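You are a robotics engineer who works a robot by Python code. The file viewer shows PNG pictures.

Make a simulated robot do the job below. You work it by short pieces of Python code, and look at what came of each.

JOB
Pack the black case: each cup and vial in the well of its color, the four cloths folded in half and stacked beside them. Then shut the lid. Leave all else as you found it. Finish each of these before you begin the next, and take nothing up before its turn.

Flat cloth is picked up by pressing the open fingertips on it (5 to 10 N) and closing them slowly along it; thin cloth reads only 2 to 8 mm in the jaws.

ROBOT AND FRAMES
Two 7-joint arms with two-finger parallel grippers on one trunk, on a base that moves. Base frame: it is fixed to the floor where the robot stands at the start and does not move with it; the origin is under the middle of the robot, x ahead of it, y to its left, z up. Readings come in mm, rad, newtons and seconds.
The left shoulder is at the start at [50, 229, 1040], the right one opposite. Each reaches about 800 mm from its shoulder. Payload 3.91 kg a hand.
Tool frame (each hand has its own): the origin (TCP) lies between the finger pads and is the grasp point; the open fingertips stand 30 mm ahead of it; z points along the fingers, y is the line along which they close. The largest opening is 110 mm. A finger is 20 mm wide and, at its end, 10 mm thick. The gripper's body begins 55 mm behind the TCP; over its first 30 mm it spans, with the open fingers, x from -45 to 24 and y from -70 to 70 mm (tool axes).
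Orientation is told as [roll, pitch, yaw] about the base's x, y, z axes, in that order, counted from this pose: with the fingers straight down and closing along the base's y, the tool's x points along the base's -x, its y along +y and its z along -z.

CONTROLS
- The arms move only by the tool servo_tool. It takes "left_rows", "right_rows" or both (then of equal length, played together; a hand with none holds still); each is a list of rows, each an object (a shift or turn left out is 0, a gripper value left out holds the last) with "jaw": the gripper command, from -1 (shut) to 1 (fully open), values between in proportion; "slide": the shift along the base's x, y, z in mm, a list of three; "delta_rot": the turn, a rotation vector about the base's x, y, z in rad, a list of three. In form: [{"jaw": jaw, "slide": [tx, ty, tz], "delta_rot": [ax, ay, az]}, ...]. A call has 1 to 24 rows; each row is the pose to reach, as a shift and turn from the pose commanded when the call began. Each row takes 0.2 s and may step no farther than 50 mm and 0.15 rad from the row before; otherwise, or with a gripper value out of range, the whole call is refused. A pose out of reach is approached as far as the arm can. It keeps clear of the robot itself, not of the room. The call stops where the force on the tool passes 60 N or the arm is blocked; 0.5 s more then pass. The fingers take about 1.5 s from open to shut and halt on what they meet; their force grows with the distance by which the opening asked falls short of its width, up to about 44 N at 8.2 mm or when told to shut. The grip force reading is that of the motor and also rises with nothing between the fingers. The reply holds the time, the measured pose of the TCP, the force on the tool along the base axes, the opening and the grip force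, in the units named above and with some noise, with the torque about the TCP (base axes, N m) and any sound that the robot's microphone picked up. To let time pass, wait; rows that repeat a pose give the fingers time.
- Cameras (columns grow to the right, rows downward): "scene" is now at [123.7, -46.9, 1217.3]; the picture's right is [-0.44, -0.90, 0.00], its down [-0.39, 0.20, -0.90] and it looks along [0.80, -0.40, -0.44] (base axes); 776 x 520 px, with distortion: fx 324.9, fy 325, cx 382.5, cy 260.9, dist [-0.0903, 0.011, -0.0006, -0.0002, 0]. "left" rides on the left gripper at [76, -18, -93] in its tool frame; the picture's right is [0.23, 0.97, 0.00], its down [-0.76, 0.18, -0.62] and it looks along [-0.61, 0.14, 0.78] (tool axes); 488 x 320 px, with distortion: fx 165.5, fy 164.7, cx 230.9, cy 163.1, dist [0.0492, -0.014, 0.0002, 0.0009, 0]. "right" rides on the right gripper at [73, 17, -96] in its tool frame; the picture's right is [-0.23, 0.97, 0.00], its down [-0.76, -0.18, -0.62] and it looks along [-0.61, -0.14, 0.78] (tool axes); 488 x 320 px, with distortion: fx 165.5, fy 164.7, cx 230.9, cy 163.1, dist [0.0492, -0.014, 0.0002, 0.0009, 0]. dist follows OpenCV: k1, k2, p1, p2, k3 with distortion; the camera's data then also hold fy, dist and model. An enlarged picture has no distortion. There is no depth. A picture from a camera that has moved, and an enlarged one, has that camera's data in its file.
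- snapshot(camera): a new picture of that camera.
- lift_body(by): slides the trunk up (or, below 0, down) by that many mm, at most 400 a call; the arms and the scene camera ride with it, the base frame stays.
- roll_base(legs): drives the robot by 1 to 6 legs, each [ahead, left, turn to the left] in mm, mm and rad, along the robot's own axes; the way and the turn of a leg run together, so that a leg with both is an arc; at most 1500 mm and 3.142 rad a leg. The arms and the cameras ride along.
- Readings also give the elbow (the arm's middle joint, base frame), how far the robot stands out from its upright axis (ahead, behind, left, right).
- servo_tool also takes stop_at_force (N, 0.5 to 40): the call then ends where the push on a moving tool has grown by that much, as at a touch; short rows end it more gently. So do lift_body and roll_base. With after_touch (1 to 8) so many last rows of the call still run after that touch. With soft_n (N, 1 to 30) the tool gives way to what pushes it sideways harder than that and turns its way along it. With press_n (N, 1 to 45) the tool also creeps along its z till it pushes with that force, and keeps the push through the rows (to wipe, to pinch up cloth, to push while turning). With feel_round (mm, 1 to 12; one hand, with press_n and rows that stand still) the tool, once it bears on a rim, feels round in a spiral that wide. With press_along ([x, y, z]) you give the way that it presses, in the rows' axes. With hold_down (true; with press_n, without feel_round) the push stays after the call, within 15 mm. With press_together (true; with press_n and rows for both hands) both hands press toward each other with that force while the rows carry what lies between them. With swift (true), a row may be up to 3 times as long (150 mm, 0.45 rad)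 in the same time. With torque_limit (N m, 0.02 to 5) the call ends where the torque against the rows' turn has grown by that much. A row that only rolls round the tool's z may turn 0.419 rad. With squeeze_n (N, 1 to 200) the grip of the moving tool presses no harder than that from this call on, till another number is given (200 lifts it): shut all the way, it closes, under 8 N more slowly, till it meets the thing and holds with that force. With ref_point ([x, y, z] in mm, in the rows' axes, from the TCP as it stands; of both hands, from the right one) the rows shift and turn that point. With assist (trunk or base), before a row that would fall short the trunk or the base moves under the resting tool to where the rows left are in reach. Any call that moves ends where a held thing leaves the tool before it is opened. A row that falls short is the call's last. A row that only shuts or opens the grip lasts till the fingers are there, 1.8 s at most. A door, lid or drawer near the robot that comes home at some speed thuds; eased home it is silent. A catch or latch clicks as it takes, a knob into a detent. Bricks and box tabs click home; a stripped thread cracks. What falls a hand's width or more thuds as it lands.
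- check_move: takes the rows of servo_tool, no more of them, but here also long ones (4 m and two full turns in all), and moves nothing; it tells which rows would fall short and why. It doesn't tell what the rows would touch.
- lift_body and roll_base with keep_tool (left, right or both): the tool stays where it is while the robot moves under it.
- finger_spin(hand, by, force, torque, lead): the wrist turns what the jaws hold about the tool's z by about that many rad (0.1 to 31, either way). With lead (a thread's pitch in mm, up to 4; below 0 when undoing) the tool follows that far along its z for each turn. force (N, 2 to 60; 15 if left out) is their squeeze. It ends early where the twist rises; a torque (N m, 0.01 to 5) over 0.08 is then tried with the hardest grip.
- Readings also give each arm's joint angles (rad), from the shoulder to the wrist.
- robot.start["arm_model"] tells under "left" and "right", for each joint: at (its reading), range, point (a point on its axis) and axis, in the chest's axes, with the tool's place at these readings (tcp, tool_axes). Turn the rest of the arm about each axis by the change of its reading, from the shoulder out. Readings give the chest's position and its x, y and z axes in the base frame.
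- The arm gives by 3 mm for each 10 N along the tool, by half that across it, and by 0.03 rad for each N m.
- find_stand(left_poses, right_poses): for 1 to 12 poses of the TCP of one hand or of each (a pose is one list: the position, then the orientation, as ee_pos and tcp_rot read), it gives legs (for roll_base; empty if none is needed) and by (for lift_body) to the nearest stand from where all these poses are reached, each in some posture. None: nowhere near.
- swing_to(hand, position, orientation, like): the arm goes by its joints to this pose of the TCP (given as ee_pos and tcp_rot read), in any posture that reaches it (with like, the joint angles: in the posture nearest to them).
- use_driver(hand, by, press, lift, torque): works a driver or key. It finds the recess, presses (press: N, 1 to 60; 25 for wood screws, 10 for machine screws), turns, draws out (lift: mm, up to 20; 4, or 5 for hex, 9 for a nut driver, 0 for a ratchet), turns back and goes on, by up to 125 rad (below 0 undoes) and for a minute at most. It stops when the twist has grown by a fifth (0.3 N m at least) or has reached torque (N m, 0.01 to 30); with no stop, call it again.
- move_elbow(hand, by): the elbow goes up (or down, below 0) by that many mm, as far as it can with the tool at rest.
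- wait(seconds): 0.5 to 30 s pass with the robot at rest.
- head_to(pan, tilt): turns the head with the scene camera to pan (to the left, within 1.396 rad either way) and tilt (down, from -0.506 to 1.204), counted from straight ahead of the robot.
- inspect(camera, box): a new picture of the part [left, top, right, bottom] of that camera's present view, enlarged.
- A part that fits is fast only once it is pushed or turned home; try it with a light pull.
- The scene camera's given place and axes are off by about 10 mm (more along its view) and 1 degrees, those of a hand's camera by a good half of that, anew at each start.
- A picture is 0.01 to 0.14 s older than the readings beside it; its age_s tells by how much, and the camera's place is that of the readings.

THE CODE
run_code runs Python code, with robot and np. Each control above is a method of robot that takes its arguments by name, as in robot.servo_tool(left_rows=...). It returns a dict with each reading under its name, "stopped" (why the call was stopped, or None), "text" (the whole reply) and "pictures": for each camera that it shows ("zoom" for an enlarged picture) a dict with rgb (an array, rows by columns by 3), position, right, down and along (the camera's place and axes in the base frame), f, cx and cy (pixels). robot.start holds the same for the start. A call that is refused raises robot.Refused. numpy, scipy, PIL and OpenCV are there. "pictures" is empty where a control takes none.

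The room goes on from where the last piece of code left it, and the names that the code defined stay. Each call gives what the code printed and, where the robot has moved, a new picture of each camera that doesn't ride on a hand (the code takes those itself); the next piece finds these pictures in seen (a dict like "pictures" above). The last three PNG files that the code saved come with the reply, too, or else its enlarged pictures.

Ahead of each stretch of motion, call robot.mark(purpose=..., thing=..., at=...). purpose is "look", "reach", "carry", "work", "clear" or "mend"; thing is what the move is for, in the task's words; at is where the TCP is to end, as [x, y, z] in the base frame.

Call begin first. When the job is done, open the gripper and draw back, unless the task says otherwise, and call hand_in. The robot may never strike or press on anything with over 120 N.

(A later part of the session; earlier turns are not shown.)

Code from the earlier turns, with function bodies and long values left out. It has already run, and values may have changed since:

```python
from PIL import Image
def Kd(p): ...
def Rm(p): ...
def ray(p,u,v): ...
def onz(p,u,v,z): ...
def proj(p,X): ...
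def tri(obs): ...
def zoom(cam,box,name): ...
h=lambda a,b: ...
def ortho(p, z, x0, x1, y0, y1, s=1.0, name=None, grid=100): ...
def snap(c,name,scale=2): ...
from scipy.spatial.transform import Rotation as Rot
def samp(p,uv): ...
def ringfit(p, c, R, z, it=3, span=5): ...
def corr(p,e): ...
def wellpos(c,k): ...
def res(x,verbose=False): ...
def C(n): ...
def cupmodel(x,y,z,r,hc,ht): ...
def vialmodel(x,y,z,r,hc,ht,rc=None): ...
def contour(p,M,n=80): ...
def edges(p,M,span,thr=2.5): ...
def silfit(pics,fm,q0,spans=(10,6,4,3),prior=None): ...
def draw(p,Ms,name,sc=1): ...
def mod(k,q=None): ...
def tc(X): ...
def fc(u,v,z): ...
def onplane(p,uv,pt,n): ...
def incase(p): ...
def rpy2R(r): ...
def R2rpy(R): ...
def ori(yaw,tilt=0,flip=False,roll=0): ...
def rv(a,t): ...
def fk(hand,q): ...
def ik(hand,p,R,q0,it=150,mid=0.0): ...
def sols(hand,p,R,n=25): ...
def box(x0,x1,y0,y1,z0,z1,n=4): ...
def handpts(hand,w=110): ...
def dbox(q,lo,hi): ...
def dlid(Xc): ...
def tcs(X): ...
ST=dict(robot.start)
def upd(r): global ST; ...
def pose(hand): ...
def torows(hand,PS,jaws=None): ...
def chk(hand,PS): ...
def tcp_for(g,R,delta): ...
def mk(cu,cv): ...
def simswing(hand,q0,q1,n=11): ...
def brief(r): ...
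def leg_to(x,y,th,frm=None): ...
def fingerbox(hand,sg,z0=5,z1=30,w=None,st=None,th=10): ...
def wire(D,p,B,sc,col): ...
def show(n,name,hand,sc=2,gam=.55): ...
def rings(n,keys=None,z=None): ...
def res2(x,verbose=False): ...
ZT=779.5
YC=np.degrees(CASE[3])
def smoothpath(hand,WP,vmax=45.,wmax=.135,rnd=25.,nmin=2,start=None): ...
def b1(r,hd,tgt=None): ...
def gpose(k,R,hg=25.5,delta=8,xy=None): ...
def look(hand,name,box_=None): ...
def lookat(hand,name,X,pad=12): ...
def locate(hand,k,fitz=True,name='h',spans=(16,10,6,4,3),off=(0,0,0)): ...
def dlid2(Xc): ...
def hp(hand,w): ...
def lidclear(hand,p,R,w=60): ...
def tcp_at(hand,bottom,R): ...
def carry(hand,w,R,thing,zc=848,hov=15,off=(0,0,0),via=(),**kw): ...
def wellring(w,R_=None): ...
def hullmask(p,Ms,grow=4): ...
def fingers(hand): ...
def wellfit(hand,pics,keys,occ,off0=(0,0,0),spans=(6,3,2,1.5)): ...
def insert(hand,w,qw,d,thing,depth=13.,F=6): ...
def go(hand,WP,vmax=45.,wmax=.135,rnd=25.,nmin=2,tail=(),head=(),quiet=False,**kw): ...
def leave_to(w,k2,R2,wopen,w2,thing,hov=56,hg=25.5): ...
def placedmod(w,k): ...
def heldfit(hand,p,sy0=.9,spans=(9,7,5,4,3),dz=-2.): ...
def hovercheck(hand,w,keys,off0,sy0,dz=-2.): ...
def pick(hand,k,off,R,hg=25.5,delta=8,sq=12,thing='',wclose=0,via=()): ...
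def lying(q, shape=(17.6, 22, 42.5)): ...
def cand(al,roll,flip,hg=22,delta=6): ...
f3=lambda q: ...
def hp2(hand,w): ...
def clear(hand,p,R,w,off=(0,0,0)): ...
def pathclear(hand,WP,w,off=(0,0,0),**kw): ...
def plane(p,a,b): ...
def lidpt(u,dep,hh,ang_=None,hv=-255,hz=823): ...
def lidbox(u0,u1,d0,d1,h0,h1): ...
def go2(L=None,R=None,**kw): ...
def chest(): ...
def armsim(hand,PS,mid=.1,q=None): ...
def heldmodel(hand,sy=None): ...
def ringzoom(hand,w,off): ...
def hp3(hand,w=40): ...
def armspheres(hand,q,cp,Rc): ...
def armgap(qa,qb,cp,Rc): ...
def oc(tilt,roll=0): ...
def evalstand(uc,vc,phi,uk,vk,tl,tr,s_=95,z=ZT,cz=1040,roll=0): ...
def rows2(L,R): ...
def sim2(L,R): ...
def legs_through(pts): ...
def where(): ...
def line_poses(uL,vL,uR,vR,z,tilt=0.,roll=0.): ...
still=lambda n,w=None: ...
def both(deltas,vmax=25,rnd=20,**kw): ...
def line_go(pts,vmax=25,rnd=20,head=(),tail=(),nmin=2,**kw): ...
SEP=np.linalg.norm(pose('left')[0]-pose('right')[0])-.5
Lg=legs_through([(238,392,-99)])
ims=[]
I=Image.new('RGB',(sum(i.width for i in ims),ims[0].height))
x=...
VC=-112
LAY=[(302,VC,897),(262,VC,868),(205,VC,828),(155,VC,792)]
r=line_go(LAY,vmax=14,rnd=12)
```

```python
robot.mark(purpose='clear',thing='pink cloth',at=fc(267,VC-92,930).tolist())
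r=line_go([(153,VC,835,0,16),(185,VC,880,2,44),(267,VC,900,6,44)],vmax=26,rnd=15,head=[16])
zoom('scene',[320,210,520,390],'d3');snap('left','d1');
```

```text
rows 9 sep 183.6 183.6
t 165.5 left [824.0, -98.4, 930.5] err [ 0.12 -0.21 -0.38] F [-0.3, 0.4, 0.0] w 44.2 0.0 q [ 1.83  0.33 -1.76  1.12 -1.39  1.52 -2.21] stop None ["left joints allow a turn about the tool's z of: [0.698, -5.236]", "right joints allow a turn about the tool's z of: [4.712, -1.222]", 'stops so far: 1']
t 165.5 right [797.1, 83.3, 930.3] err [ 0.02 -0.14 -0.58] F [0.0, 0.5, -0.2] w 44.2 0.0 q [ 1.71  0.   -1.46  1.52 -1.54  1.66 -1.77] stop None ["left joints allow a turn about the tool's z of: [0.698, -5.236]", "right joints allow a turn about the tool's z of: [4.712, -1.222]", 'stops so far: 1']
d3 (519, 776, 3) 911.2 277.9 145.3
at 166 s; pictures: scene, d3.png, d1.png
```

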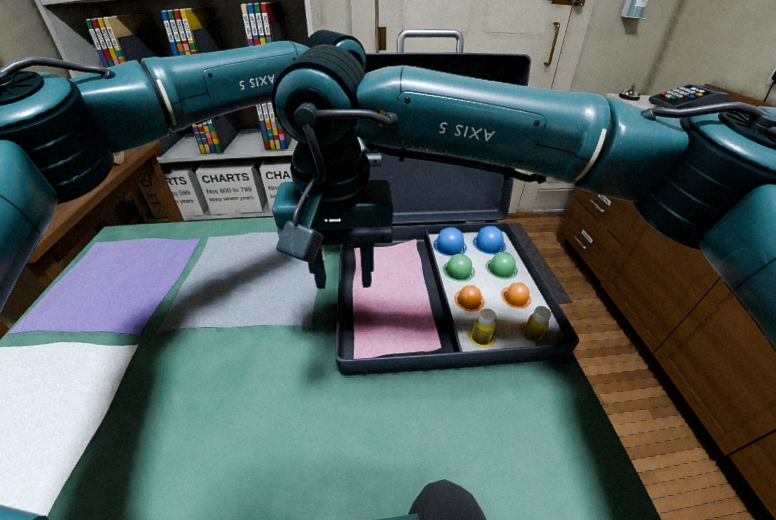

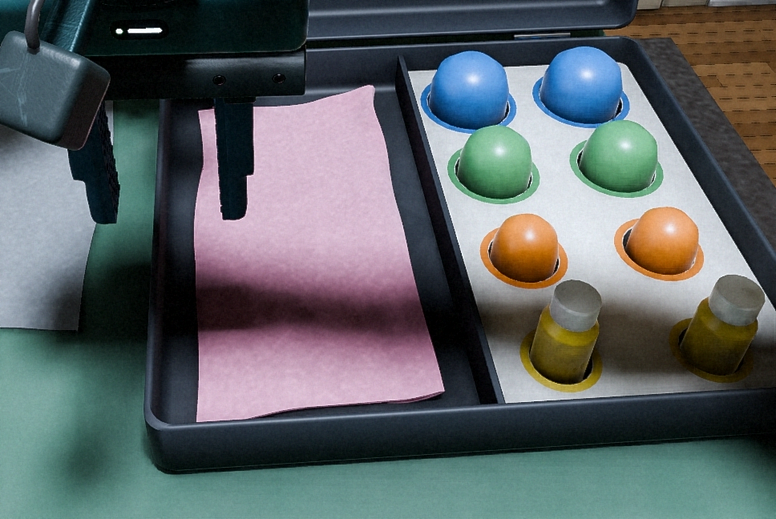

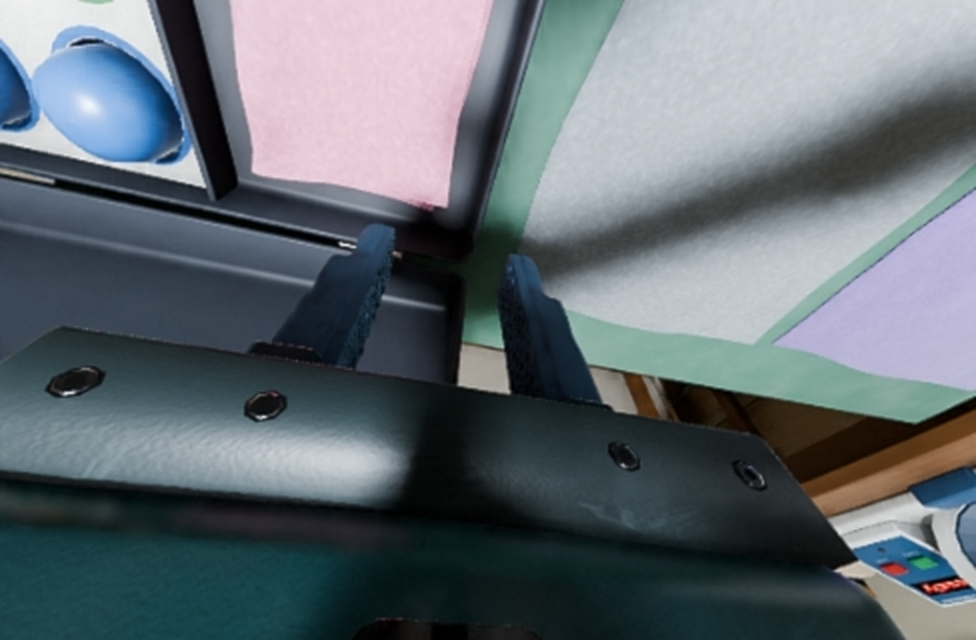

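```python
ps=look('scene','s9',[320,210,520,390]);ortho(incase(ps),786,100,300,-270,60,2.5,'o1',grid=20)
def margin(uc,vc,phi,uk,vk,tl,tr,s_=90,z=ZT,cz=1036):
    cp=fc(uc,vc,cz);Rc=Rot.from_euler('z',np.radians(YC-90+phi)).as_matrix();Q=[];er_=0
    for hd,v,t,q0 in(('left',vk-s_,tl,[1.65,.4,-1.85,1.1,-1.4,1.3,-2.3]),('right',vk+s_,tr,[1.6,-.1,-1.7,1.3,-1.6,1.4,-1.8])):
        R_=oc(t);p=fc(uk,v,z)-R_[:,2]*30
        q,ep,er,el=ik(hd,Rc.T@(p-cp),Rc.T@R_,q0,it=40);Q.append(q);er_=max(er_,ep+er*100)
    return er_,Q,(armgap(*Q,cp,Rc) if er_<1 else -1)
for t in(10,15,20):
  for vc in(405,440):
    uc=807-np.sqrt(328**2-(vc-220)**2)
    for phi in(-9,-4,0,5):
        e,Q,g=margin(uc,vc,phi,722,-179,t,t)
        print(t,round(uc),vc,phi,'err',round(e),'gap',round(g),'J4',Q[0][3].round(2),Q[1][3].round(2),'R J2',Q[1][1].round(2),'L J7',Q[0][6].round(2))
for t in(0,6,10): evalstand(420,405,-9,453,-179,t,t,s_=90,cz=1036)
```

```text
10 536 405 -9 err 178 gap -1 J4 1.01 0.63 R J2 -0.37 L J7 -2.55
10 536 405 -4 err 104 gap -1 J4 0.85 0.68 R J2 -0.37 L J7 -2.63
10 536 405 0 err 34 gap -1 J4 0.68 0.76 R J2 -0.37 L J7 -2.72
10 536 405 5 err 0 gap -39 J4 0.31 0.92 R J2 -0.28 L J7 -2.9
10 564 440 -9 err 138 gap -1 J4 0.66 0.43 R J2 -0.37 L J7 -2.69
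10 564 440 -4 err 93 gap -1 J4 0.28 0.57 R J2 -0.37 L J7 -2.89
10 564 440 0 err 18 gap -1 J4 0.1 0.68 R J2 -0.37 L J7 -2.97
10 564 440 5 err 38 gap -1 J4 0.1 0.87 R J2 -0.23 L J7 -2.97
15 536 405 -9 err 154 gap -1 J4 1.14 0.73 R J2 -0.37 L J7 -2.45
15 536 405 -4 err 80 gap -1 J4 1.0 0.79 R J2 -0.37 L J7 -2.52
15 536 405 0 err 11 gap -1 J4 0.87 0.88 R J2 -0.37 L J7 -2.59
15 536 405 5 err 0 gap -10 J4 0.65 1.02 R J2 -0.26 L J7 -2.71
15 564 440 -9 err 142 gap -1 J4 0.86 0.62 R J2 -0.37 L J7 -2.57
15 564 440 -4 err 57 gap -1 J4 0.64 0.7 R J2 -0.37 L J7 -2.68
15 564 440 0 err 0 gap -30 J4 0.35 0.83 R J2 -0.34 L J7 -2.83
15 564 440 5 err 20 gap -1 J4 0.1 0.98 R J2 -0.2 L J7 -2.96
20 536 405 -9 err 135 gap -1 J4 1.26 0.82 R J2 -0.37 L J7 -2.35
20 536 405 -4 err 61 gap -1 J4 1.13 0.89 R J2 -0.37 L J7 -2.42
20 536 405 0 err 0 gap 22 J4 1.01 0.98 R J2 -0.37 L J7 -2.48
20 536 405 5 err 0 gap 7 J4 0.84 1.1 R J2 -0.25 L J7 -2.58
20 564 440 -9 err 115 gap -1 J4 1.0 0.73 R J2 -0.37 L J7 -2.45
20 564 440 -4 err 29 gap -1 J4 0.83 0.83 R J2 -0.37 L J7 -2.54
20 564 440 0 err 0 gap -2 J4 0.66 0.94 R J2 -0.31 L J7 -2.64
20 564 440 5 err 0 gap -37 J4 0.25 1.08 R J2 -0.18 L J7 -2.87
(420, 405, -9, 453, -179, 0, 0) gap -3 L 7 [ 1.51  0.01 -1.58  0.31 -1.58  1.51 -2.68] R 0 [ 1.63 -0.17 -1.8   1.03 -1.4   1.4  -2.12]
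(420, 405, -9, 453, -179, 6, 6) gap 21 L 0 [ 1.57  0.12 -1.79  0.57 -1.45  1.37 -2.53] R 0 [ 1.66 -0.13 -1.82  1.17 -1.48  1.32 -2.01]
(420, 405, -9, 453, -179, 10, 10) gap 33 L 0 [ 1.59  0.19 -1.81  0.75 -1.5   1.29 -2.42] R 0 [ 1.68 -0.11 -1.84  1.25 -1.55  1.27 -1.93]
at 166 s; pictures: o1.png
```

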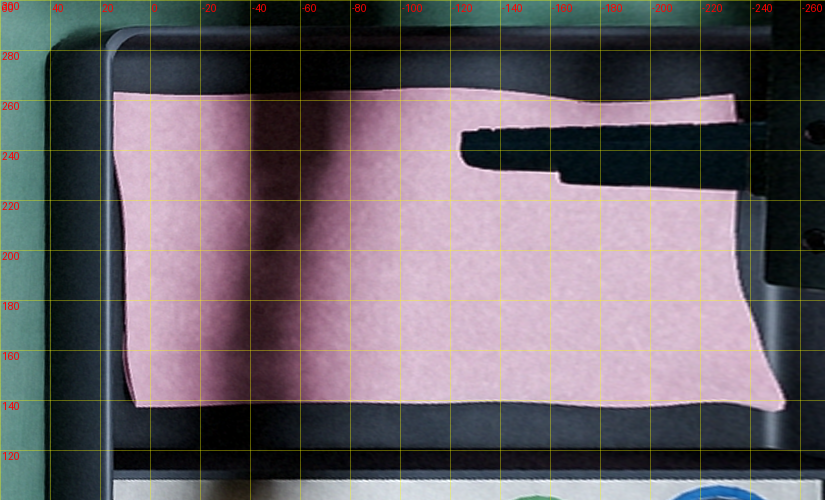

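```python
evalstand(432,405,-10,453,-179,12,12,s_=90,cz=1036)
Lg=legs_through([(432,405,-100)]);print(Lg)
robot.mark(purpose='reach',thing='grey cloth',at=fc(455,-204,930).tolist())
r=upd(robot.roll_base(legs=Lg));print(r['clock'],r['stopped']);where()
def maps(u0,u1,v0,v1,names=('left','right','scene'),sc=1.5,z=ZT+1):
    ims=[]
    for n in names:
        p=look(n,'m_'+n);ortho(incase(p),z,u0,u1,v0,v1,sc,'t',grid=20);ims.append(Image.open('t.png').copy())
    I=Image.new('RGB',(sum(i.width for i in ims),ims[0].height));x=0
    for i in ims: I.paste(i,(x,0));x+=i.width
    I.save('o1.png');import os;os.remove('t.png')
maps(290,620,-350,-10)
```

```text
(432, 405, -10, 453, -179, 12, 12) gap 33 L 0 [ 1.6   0.22 -1.82  0.82 -1.53  1.26 -2.35] R 0 [ 1.69 -0.09 -1.86  1.3  -1.58  1.24 -1.91]
[[-36.17296175320691, 189.47303756938055, -0.01187839799523327]]
167.9 None
base [429.65 405.68] -99.7 chest [ 432.28  404.99 1036.4 ] -99.6 L [ 450.63 -195.62  930.6 ] R [453.01 -11.59 930.1 ]
at 168 s; pictures: scene, o1.png
```

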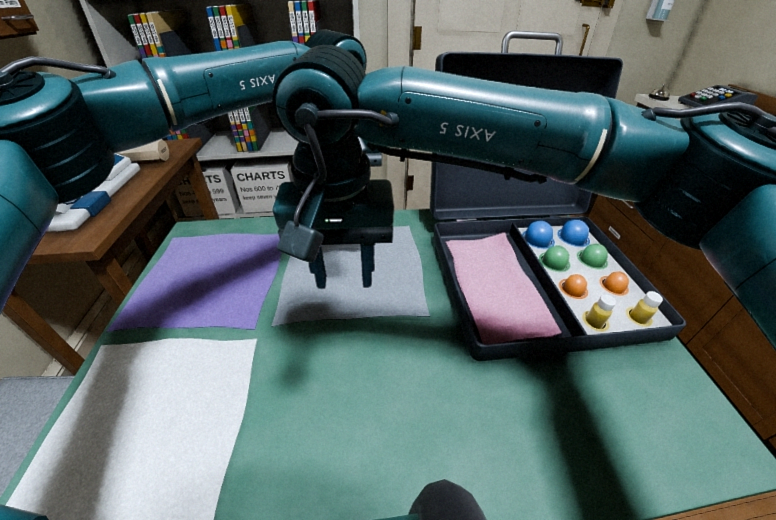

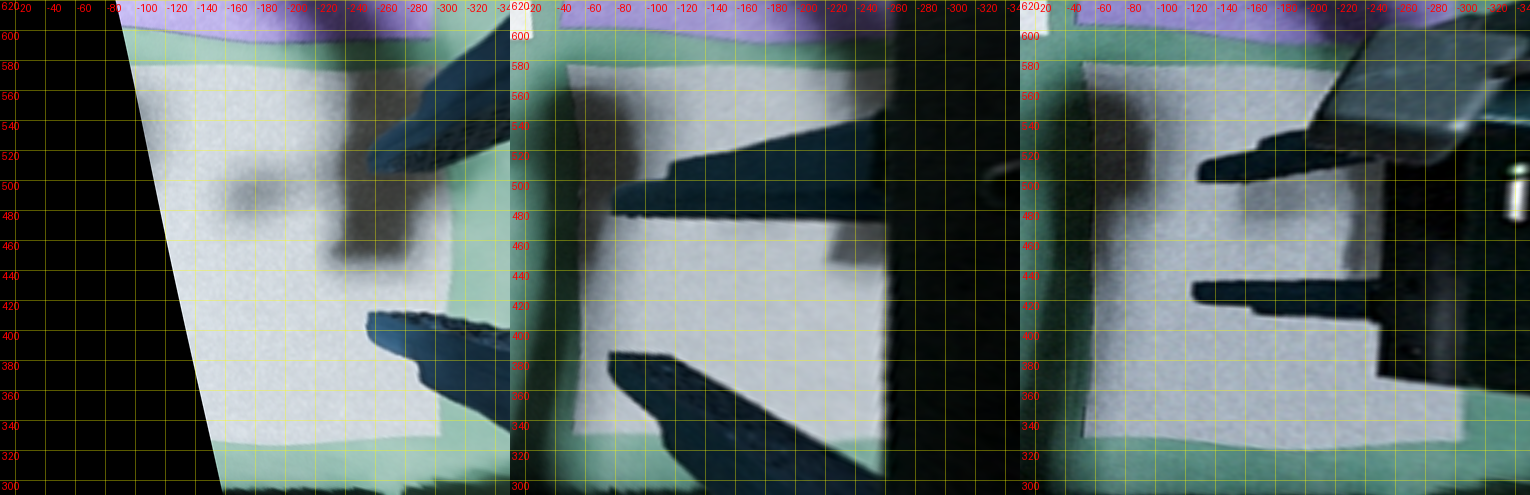

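```python
def pinch(uL,vL,uR,vR,tilt,thing,tiltR=None):
    (pL,RL),_=line_poses(uL,vL,uR,vR,ZT+5,tilt);_,(pR,RR)=line_poses(uL,vL,uR,vR,ZT+5,tilt if tiltR is None else tiltR)
    Lw=dict(WP=[(pL+[0,0,35],RL,44),(pL,RL,44)],vmax=28,nmin=7);Rw=dict(WP=[(pR+[0,0,35],RR,44),(pR,RR,44)],vmax=28,nmin=7)
    A_,B_=sim2(Lw,Rw);cp,Rc=chest();assert min(armgap(a[:7],b[:7],cp,Rc) for a,b in zip(A_,B_))>15
    robot.mark(purpose='reach',thing=thing,at=pL.tolist())
    go2(Lw,Rw)
    robot.mark(purpose='work',thing=thing,at=(pL-[0,0,5]).tolist())
    r=upd(robot.servo_tool(left_rows=still(4),right_rows=still(4),press_n=7,press_along=[0,0,-1]));b1(r,'left');b1(r,'right')
    assert r['left_force'][2]>3.5 and r['right_force'][2]>3.5
    cl=[{'jaw':w/55-1} for w in(38,32,26,20,14,7,0,0)]
    r=upd(robot.servo_tool(left_rows=cl,right_rows=cl,press_n=7,press_along=[0,0,-1]));b1(r,'left');b1(r,'right')
    snap('left','d1');snap('right','d2')
pinch(451,-273,452.5,-93,12,'grey cloth')
```

```text
7 rows; gap [39, 38, 36, 34, 33, 33, 33] ik 0.0 0.0 forearm-lid 175.0 287.0
t 170.1 left [1015.8, -136.2, 815.6] err [ 0.2   0.52 -0.32] F [-0.3, 0.3, 0.1] w 44.2 0.0 q [ 1.6   0.19 -1.82  0.77 -1.52  1.27 -2.38] stop None ["left joints allow a turn about the tool's z of: [0.524, -5.411]", "right joints allow a turn about the tool's z of: [5.411, -1.047]", 'stops so far: 1']
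t 170.1 right [991.3, 41.9, 816.0] err [0.48 0.33 0.08] F [0.1, 0.8, -0.2] w 44.2 0.0 q [ 1.54 -0.06 -1.65  1.29 -1.77  1.42 -1.93] stop None ["left joints allow a turn about the tool's z of: [0.524, -5.411]", "right joints allow a turn about the tool's z of: [5.411, -1.047]", 'stops so far: 1']
t 171.2 left [1015.7, -135.9, 813.3]  F [0.3, 1.2, 8.1] w 44.2 0.2 q [ 1.6   0.18 -1.82  0.77 -1.53  1.26 -2.38] stop None ["left joints allow a turn about the tool's z of: [0.524, -5.411]", "right joints allow a turn about the tool's z of: [5.411, -1.047]", 'stops so far: 1']
t 171.2 right [991.2, 42.3, 811.3]  F [0.2, -0.5, 7.1] w 44.2 0.0 q [ 1.53 -0.06 -1.66  1.29 -1.78  1.41 -1.93] stop None ["left joints allow a turn about the tool's z of: [0.524, -5.411]", "right joints allow a turn about the tool's z of: [5.411, -1.047]", 'stops so far: 1']
t 172.8 left [1014.5, -136.8, 813.3]  F [0.0, 1.2, 1.6] w 25.2 0.0 q [ 1.6   0.18 -1.82  0.76 -1.53  1.27 -2.39] stop stopped in row 3 (left hand): the held thing left the tool; the commanded pose is now the measured one ["left joints allow a turn about the tool's z of: [0.524, -5.411]", "right joints allow a turn about the tool's z of: [5.411, -1.047]", 'stops so far: 1', 'stopped in row 3 (left hand): the held thing left the tool; the commanded pose is now the measured one']
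t 172.8 right [990.5, 41.6, 811.2]  F [-0.9, 2.1, 2.6] w 25.4 0.5 q [ 1.54 -0.06 -1.66  1.29 -1.78  1.41 -1.92] stop stopped in row 3 (left hand): the held thing left the tool; the commanded pose is now the measured one ["left joints allow a turn about the tool's z of: [0.524, -5.411]", "right joints allow a turn about the tool's z of: [5.411, -1.047]", 'stops so far: 1', 'stopped in row 3 (left hand): the held thing left the tool; the commanded pose is now the measured one']
at 173 s; pictures: scene, d1.png, d2.png
```

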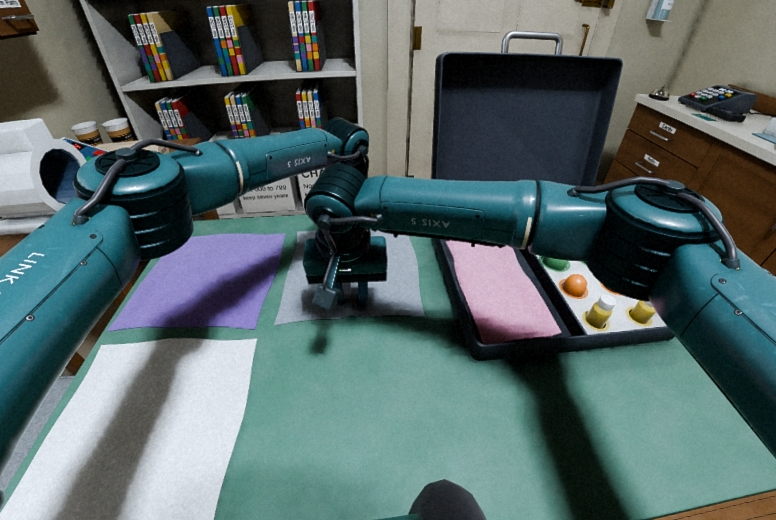

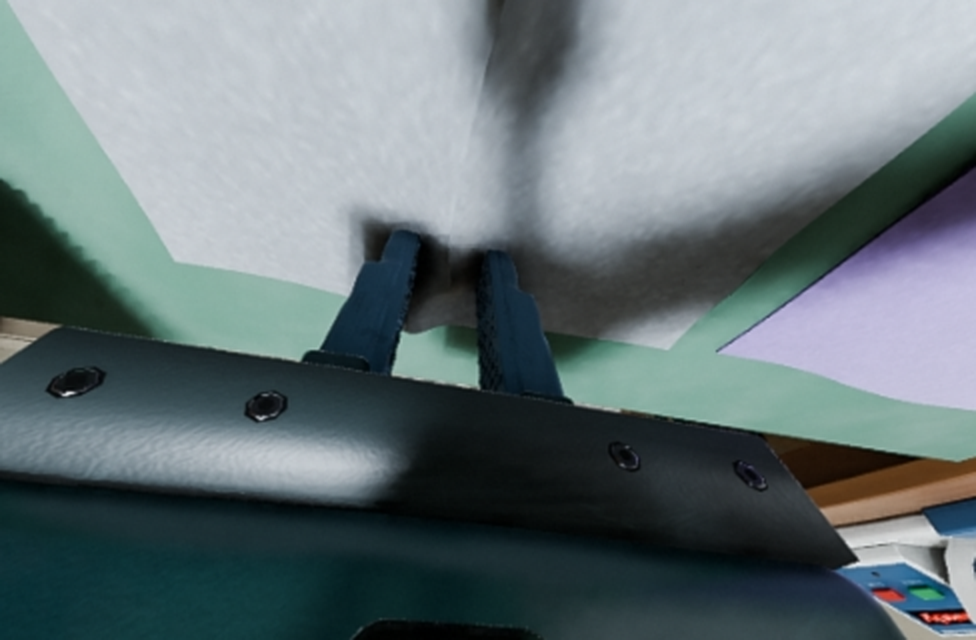

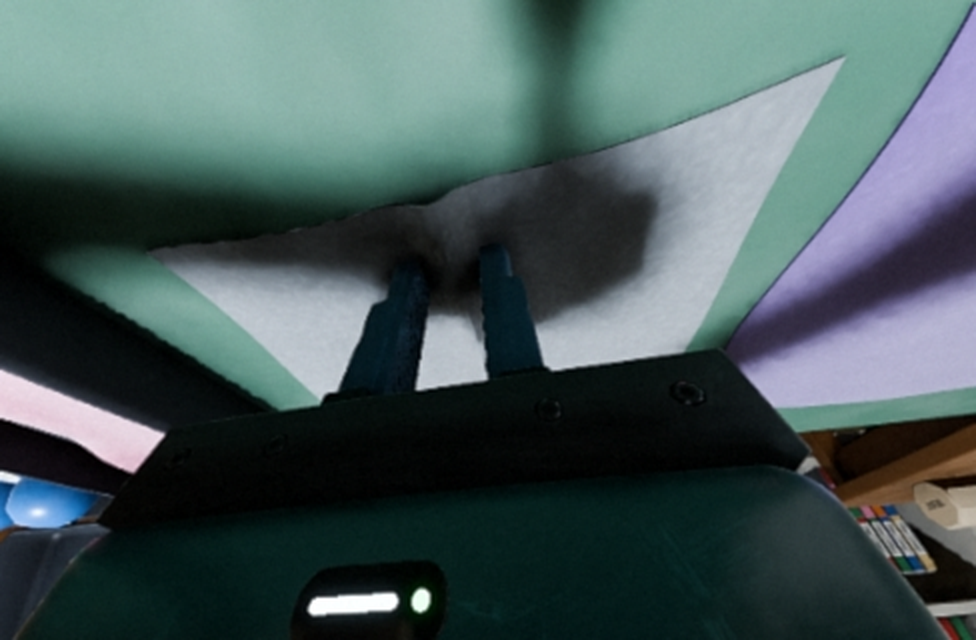

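```python
cl=still(3)+[{'jaw':w/55-1} for w in(19,13,0,0)]
r=upd(robot.servo_tool(left_rows=cl,right_rows=cl,press_n=7,press_along=[0,0,-1]));b1(r,'left');b1(r,'right')
snap('left','d1');snap('right','d2');
```

```text
t 179.8 left [1014.3, -136.4, 813.1]  F [0.6, 1.0, 8.6] w 5.0 10.4 q [ 1.6   0.18 -1.82  0.77 -1.54  1.26 -2.37] stop None ["left joints allow a turn about the tool's z of: [0.524, -5.411]", "right joints allow a turn about the tool's z of: [5.411, -1.047]", 'stops so far: 1']
t 179.8 right [990.6, 41.7, 811.0]  F [0.0, -0.2, 5.3] w 2.2 43.8 q [ 1.54 -0.06 -1.66  1.29 -1.78  1.41 -1.92] stop None ["left joints allow a turn about the tool's z of: [0.524, -5.411]", "right joints allow a turn about the tool's z of: [5.411, -1.047]", 'stops so far: 1']
at 180 s; pictures: scene, d1.png, d2.png
```

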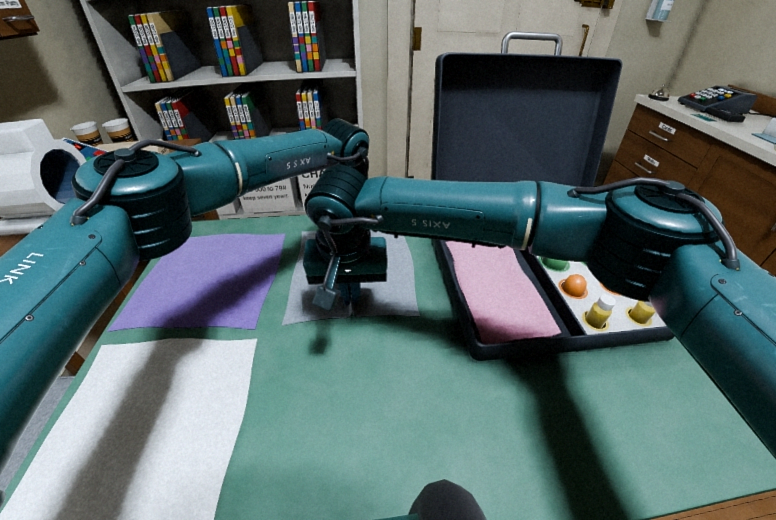

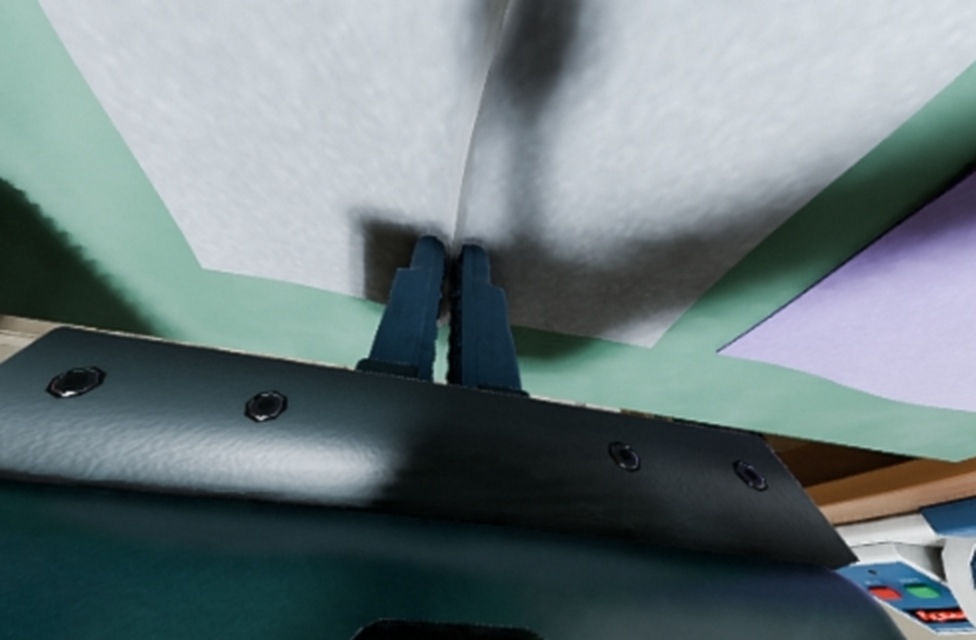

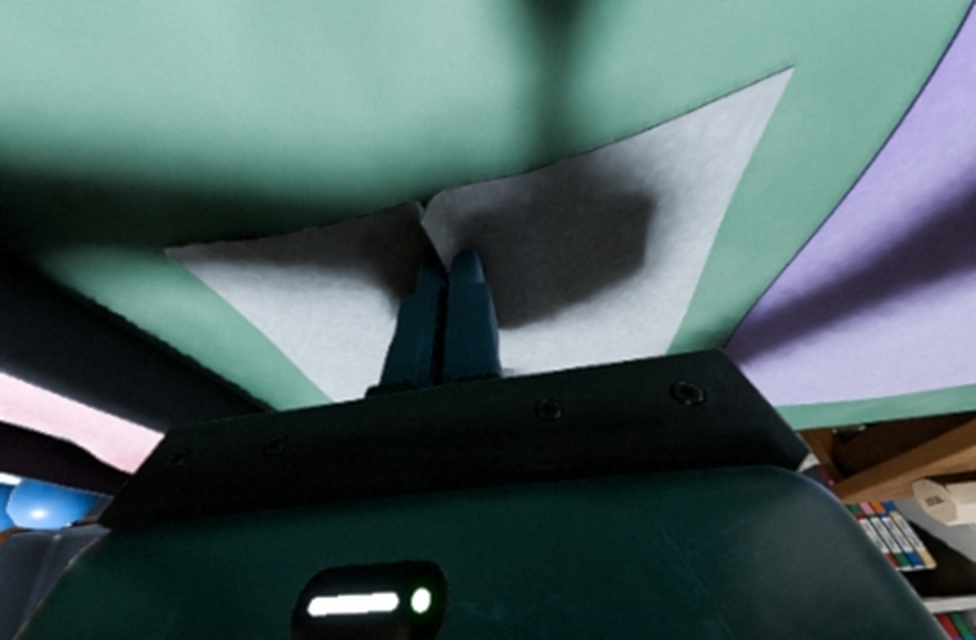

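```python
p=look('left','h',[190,95,265,175]);Image.fromarray((255*(p['rgb']/255.)**.55).astype('u1')).resize((976,642),Image.LANCZOS).save('d1.png')
p=look('right','h',[185,85,265,165]);Image.fromarray((255*(p['rgb']/255.)**.55).astype('u1')).resize((976,642),Image.LANCZOS).save('d2.png')
r=upd(robot.wait(seconds=.5));b1(r,'left');b1(r,'right')
maps(290,620,-350,-10,('left','right'))
```

```text
t 180.3 left [1014.3, -136.4, 813.2]  F [0.5, 1.0, 8.0] w 5.0 9.6 q [ 1.6   0.18 -1.82  0.77 -1.53  1.26 -2.37] stop None ['stops so far: 1']
t 180.3 right [990.6, 41.7, 811.1]  F [0.2, 0.0, 5.4] w 2.2 44.5 q [ 1.54 -0.06 -1.66  1.29 -1.78  1.41 -1.92] stop None ['stops so far: 1']
at 180 s; pictures: scene, d1.png, d2.png, o1.png
```

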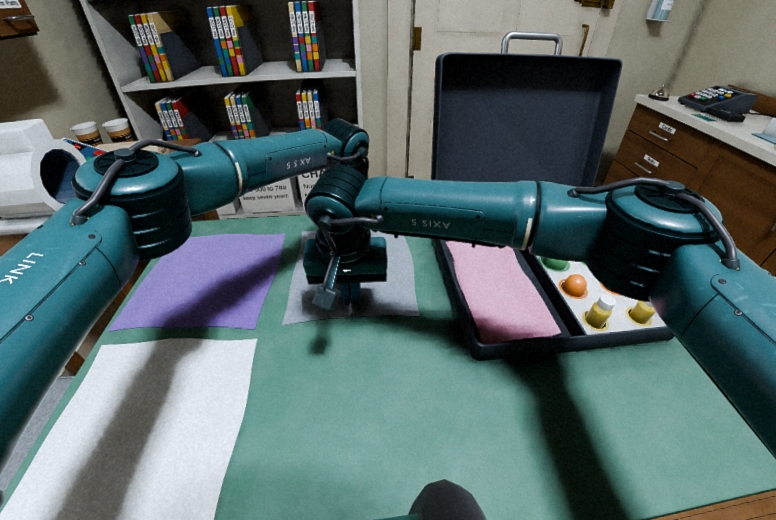

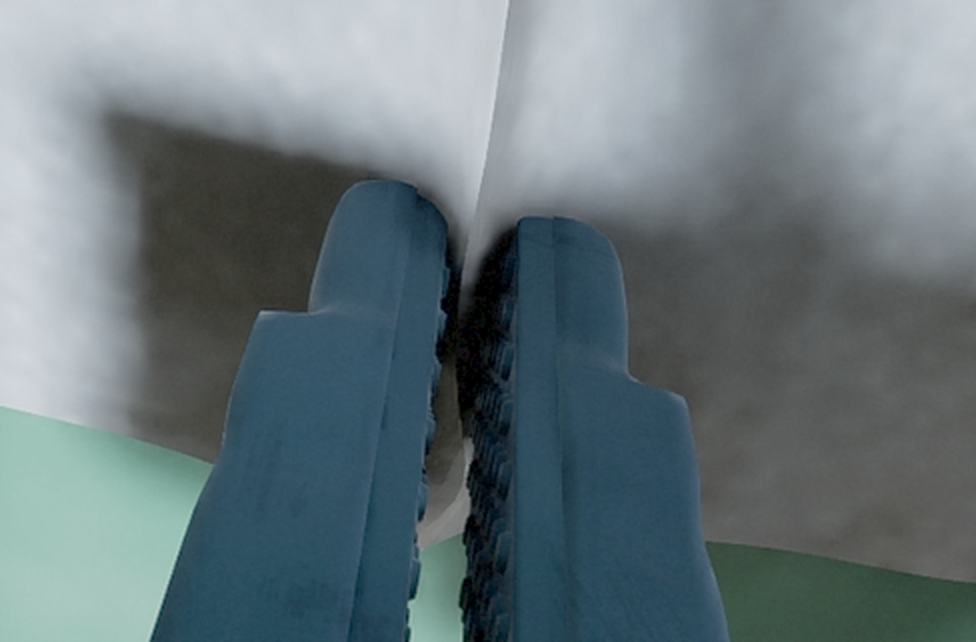

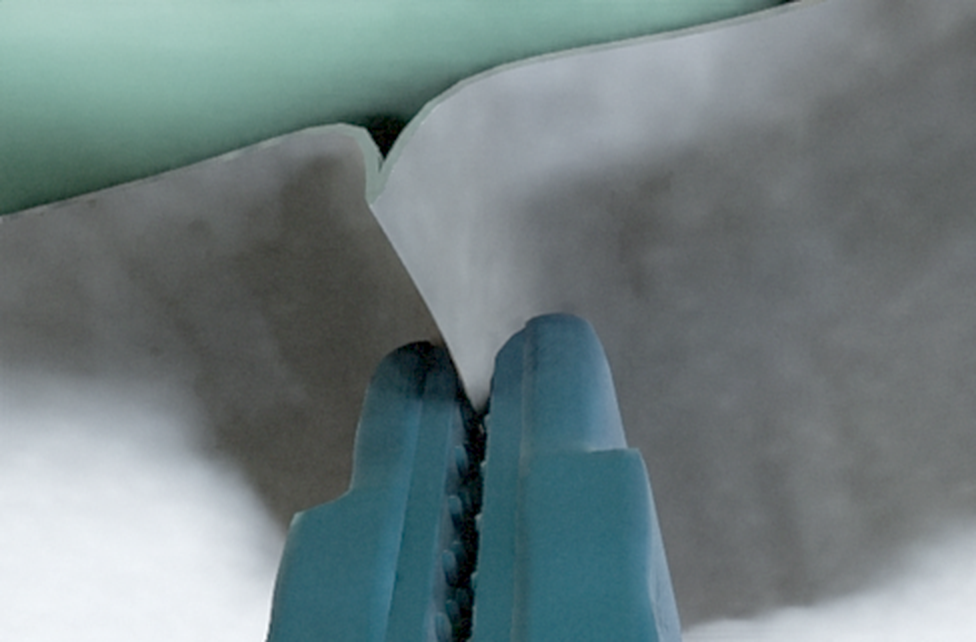

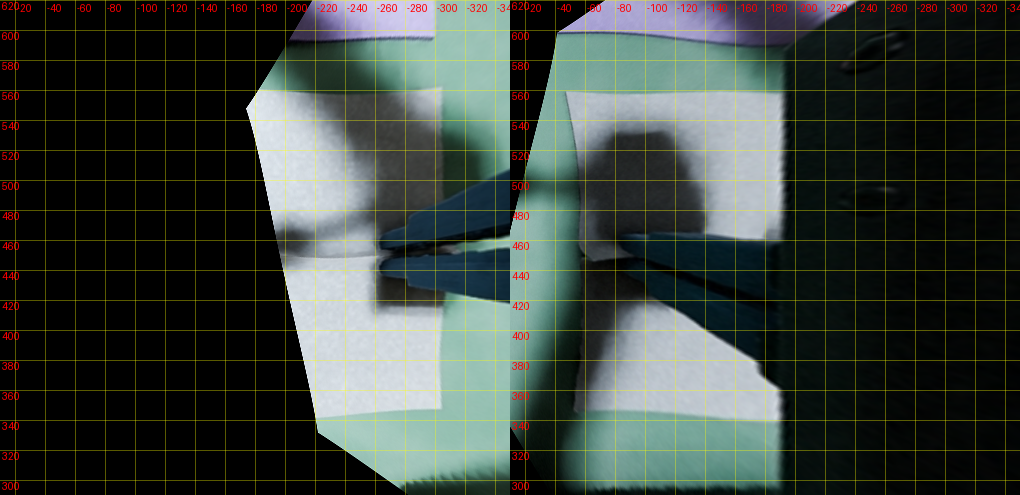

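```python
r=upd(robot.servo_tool(left_rows=[{'jaw':-1}],squeeze_n=200));b1(r,'left');b1(r,'right')
p=look('left','h',[190,95,265,175]);Image.fromarray((255*(p['rgb']/255.)**.55).astype('u1')).resize((976,642),Image.LANCZOS).save('d1.png')
```

```text
t 180.5 left [1014.3, -136.4, 813.2]  F [0.4, 1.0, 8.1] w 5.0 10.8 q [ 1.6   0.18 -1.82  0.77 -1.53  1.26 -2.37] stop None ["left joints allow a turn about the tool's z of: [0.524, -5.411]", 'stops so far: 1']
t 180.5 right [990.6, 41.7, 811.1]  F [-0.2, 0.1, 5.3] w 2.2 44.1 q [ 1.54 -0.06 -1.66  1.29 -1.78  1.41 -1.92] stop None ["left joints allow a turn about the tool's z of: [0.524, -5.411]", 'stops so far: 1']
at 181 s; pictures: scene, d1.png
```

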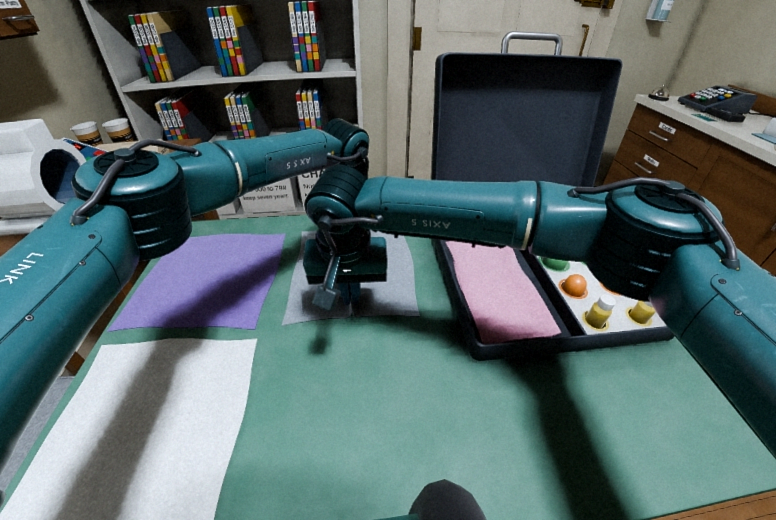

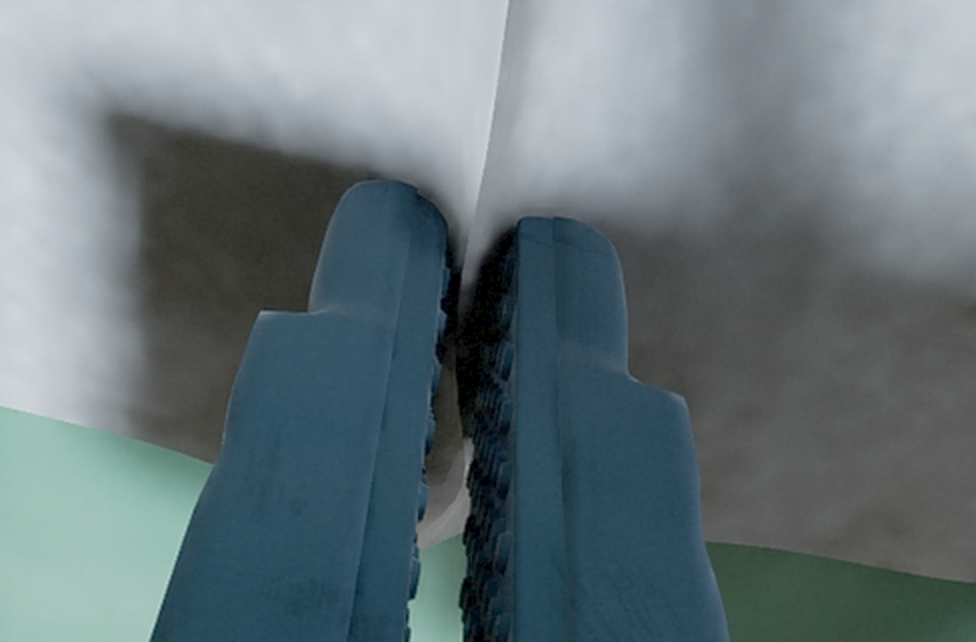

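```python
robot.mark(purpose='work',thing='grey cloth',at=ST['left_ee_pos'])
r=upd(robot.servo_tool(left_rows=[{'jaw':11/55-1},{'jaw':-1},{'jaw':-1}]));b1(r,'left');b1(r,'right')
p=look('left','h',[190,95,265,175]);Image.fromarray((255*(p['rgb']/255.)**.55).astype('u1')).resize((976,642),Image.LANCZOS).save('d1.png')
```

```text
t 182.5 left [1013.9, -136.9, 813.2]  F [-0.4, 1.7, 1.6] w 2.2 44.3 q [ 1.6   0.18 -1.82  0.76 -1.53  1.26 -2.38] stop None ["left joints allow a turn about the tool's z of: [0.524, -5.411]", 'stops so far: 1']
t 182.5 right [990.6, 41.6, 811.0]  F [-0.2, 0.5, 5.7] w 2.2 44.0 q [ 1.54 -0.06 -1.66  1.29 -1.78  1.41 -1.92] stop None ["left joints allow a turn about the tool's z of: [0.524, -5.411]", 'stops so far: 1']
at 183 s; pictures: scene, d1.png
```

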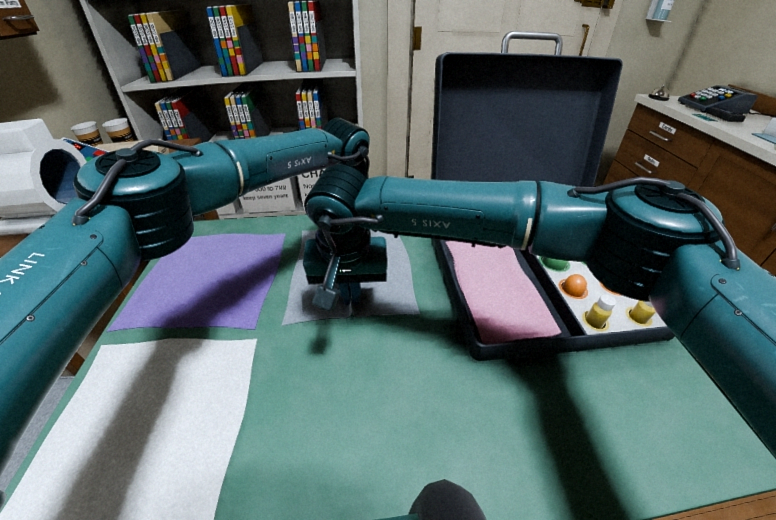

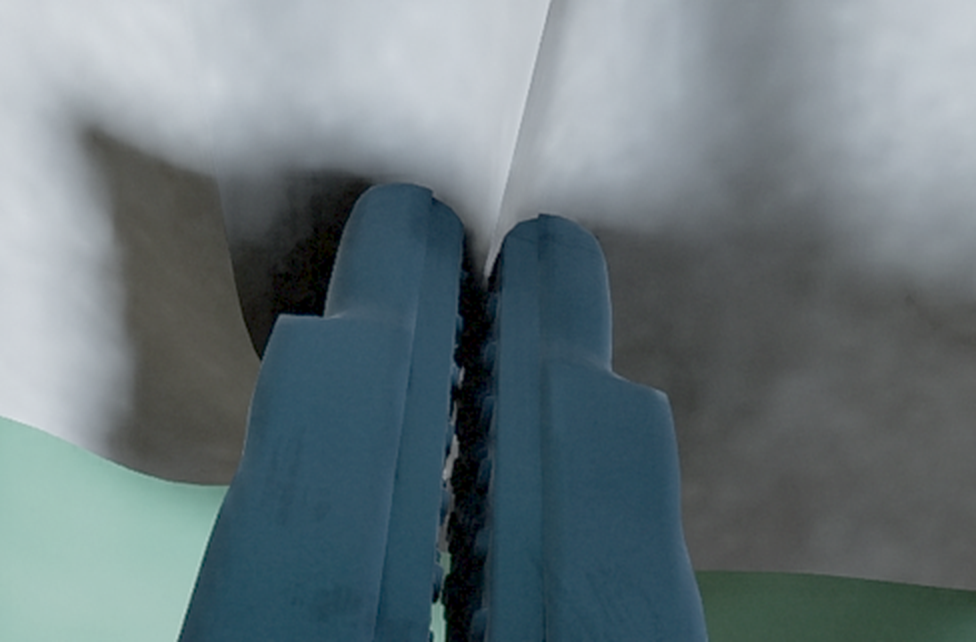

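```python
def tips(hand): p,R=pose(hand);return tc(p+R[:,2]*30)
def lift(u2,v2,thing,tilt,tilt2=None):
    global SEP
    a,b=tips('left'),tips('right');SEP=np.linalg.norm((a-b)[:2])-.5;m=(a+b)/2;print('sep',SEP,m)
    robot.mark(purpose='work',thing=thing,at=fc(u2,v2-SEP/2,968).tolist())
    return line_go([(m[0],m[1],890,tilt),(u2,v2,940,tilt if tilt2 is None else tilt2)],vmax=19,rnd=25)
r=lift(487,-114,'grey cloth',12)
snap('left','d1');zoom('scene',[220,200,440,400],'d3');
```

```text
sep 179.57117174479274 [ 450.74 -183.09  782.79]
rows 12 sep 179.1 180.0
t 185.9 left [1042.2, -63.1, 966.6] err [ 1.13 -0.1  -4.82] F [-0.4, 1.1, 0.1] w 2.2 43.6 q [ 1.9   0.46 -1.74  1.26 -1.46  1.52 -2.18] stop None ["left joints allow a turn about the tool's z of: [0.698, -5.236]", "right joints allow a turn about the tool's z of: [4.712, -1.222]", 'stops so far: 1']
t 185.9 right [1015.4, 113.9, 968.3] err [ 0.54 -0.75 -3.12] F [0.3, -0.2, -0.4] w 2.2 44.1 q [ 1.81 -0.1  -1.44  1.43 -1.56  1.67 -1.78] stop None ["left joints allow a turn about the tool's z of: [0.698, -5.236]", "right joints allow a turn about the tool's z of: [4.712, -1.222]", 'stops so far: 1']
d3 (519, 776, 3) 813.4 526.3 156.2
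at 186 s; pictures: scene, d1.png, d3.png
```

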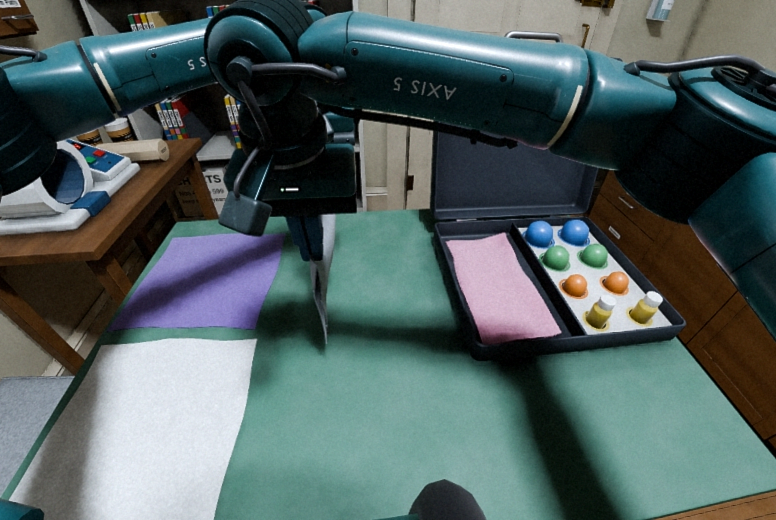

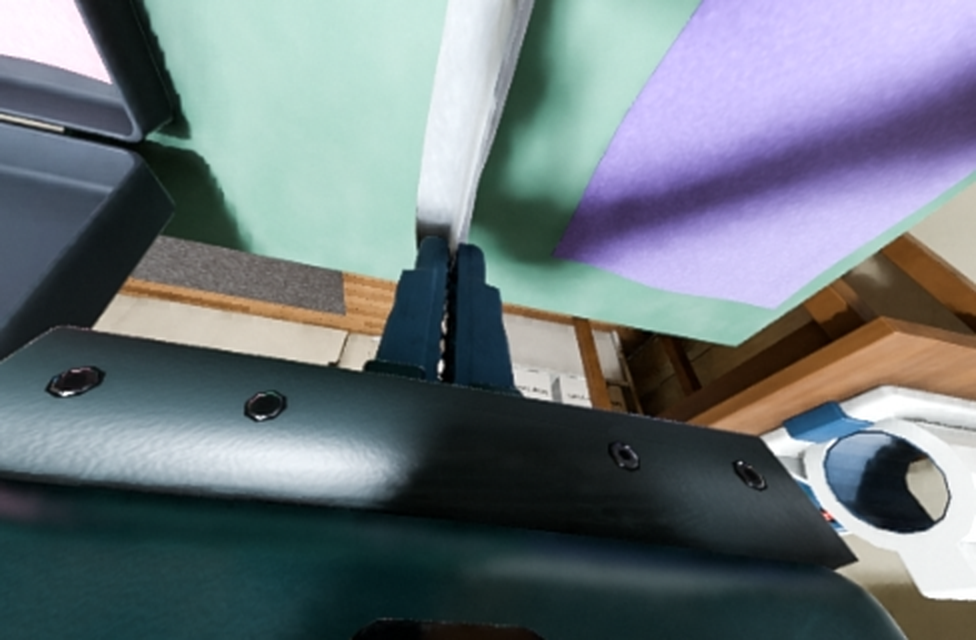

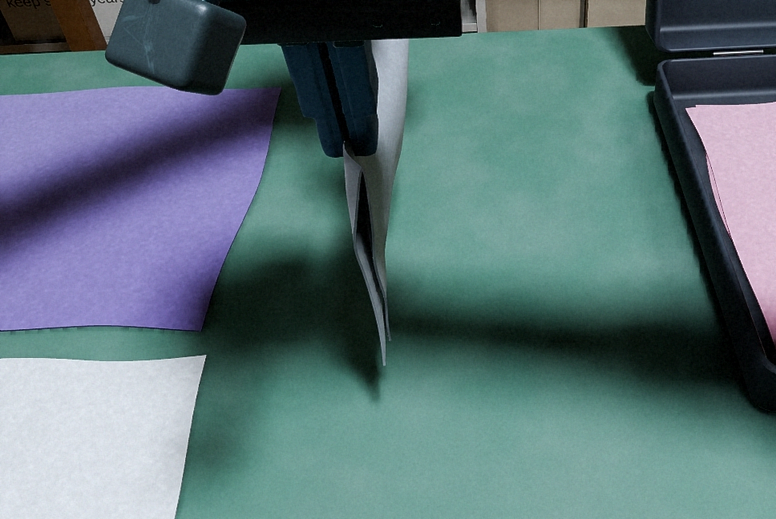

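```python
robot.mark(purpose='carry',thing='grey cloth',at=fc(302,-196,968).tolist())
r=upd(robot.roll_base(legs=legs_through([(245,410,-100)])));print(r['clock'],r['stopped']);where();print(tips('left'),tips('right'))
VC=-110
def lay(zend,tilt,thing,uend=155):
    robot.mark(purpose='carry',thing=thing,at=fc(uend,VC-SEP/2,zend+30).tolist())
    r=line_go([(302,VC,898,tilt),(262,VC,869,tilt),(205,VC,830,tilt),(uend,VC,zend,tilt)],vmax=14,rnd=12)
    snap('left','d1');snap('right','d2');zoom('scene',[300,200,520,390],'d3');return r
assert abs(tips('left')[0]-302)<15
r=lay(795,12,'grey cloth')
```

```text
188.5 None
base [249.24 405.81] -99.8 chest [ 249.38  409.53 1036.2 ] -99.9 L [ 302.18 -193.94  966.7 ] R [301.67 -14.44 968.2 ]
[ 302.22 -200.16  937.35] [301.52 -20.58 938.83]
rows 17 sep 179.6 179.6
t 192.4 left [712.1, -107.3, 827.9] err [0.06 0.19 1.48] F [1.7, 2.1, 4.8] w 2.2 43.9 q [ 1.63  0.02 -1.79  0.89 -1.58  1.33 -2.09] stop None ["left joints allow a turn about the tool's z of: [0.873, -5.061]", "right joints allow a turn about the tool's z of: [5.061, -1.222]", 'stops so far: 1']
t 192.4 right [685.6, 70.3, 826.5] err [-0.23  0.15  0.08] F [0.3, -0.2, -0.3] w 2.2 43.6 q [ 1.58  0.37 -1.65  1.84 -1.79  1.44 -1.82] stop None ["left joints allow a turn about the tool's z of: [0.873, -5.061]", "right joints allow a turn about the tool's z of: [5.061, -1.222]", 'stops so far: 1']
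d3 (519, 776, 3) 863.7 310.9 164.8
at 192 s; pictures: scene, d1.png, d2.png, d3.png
```

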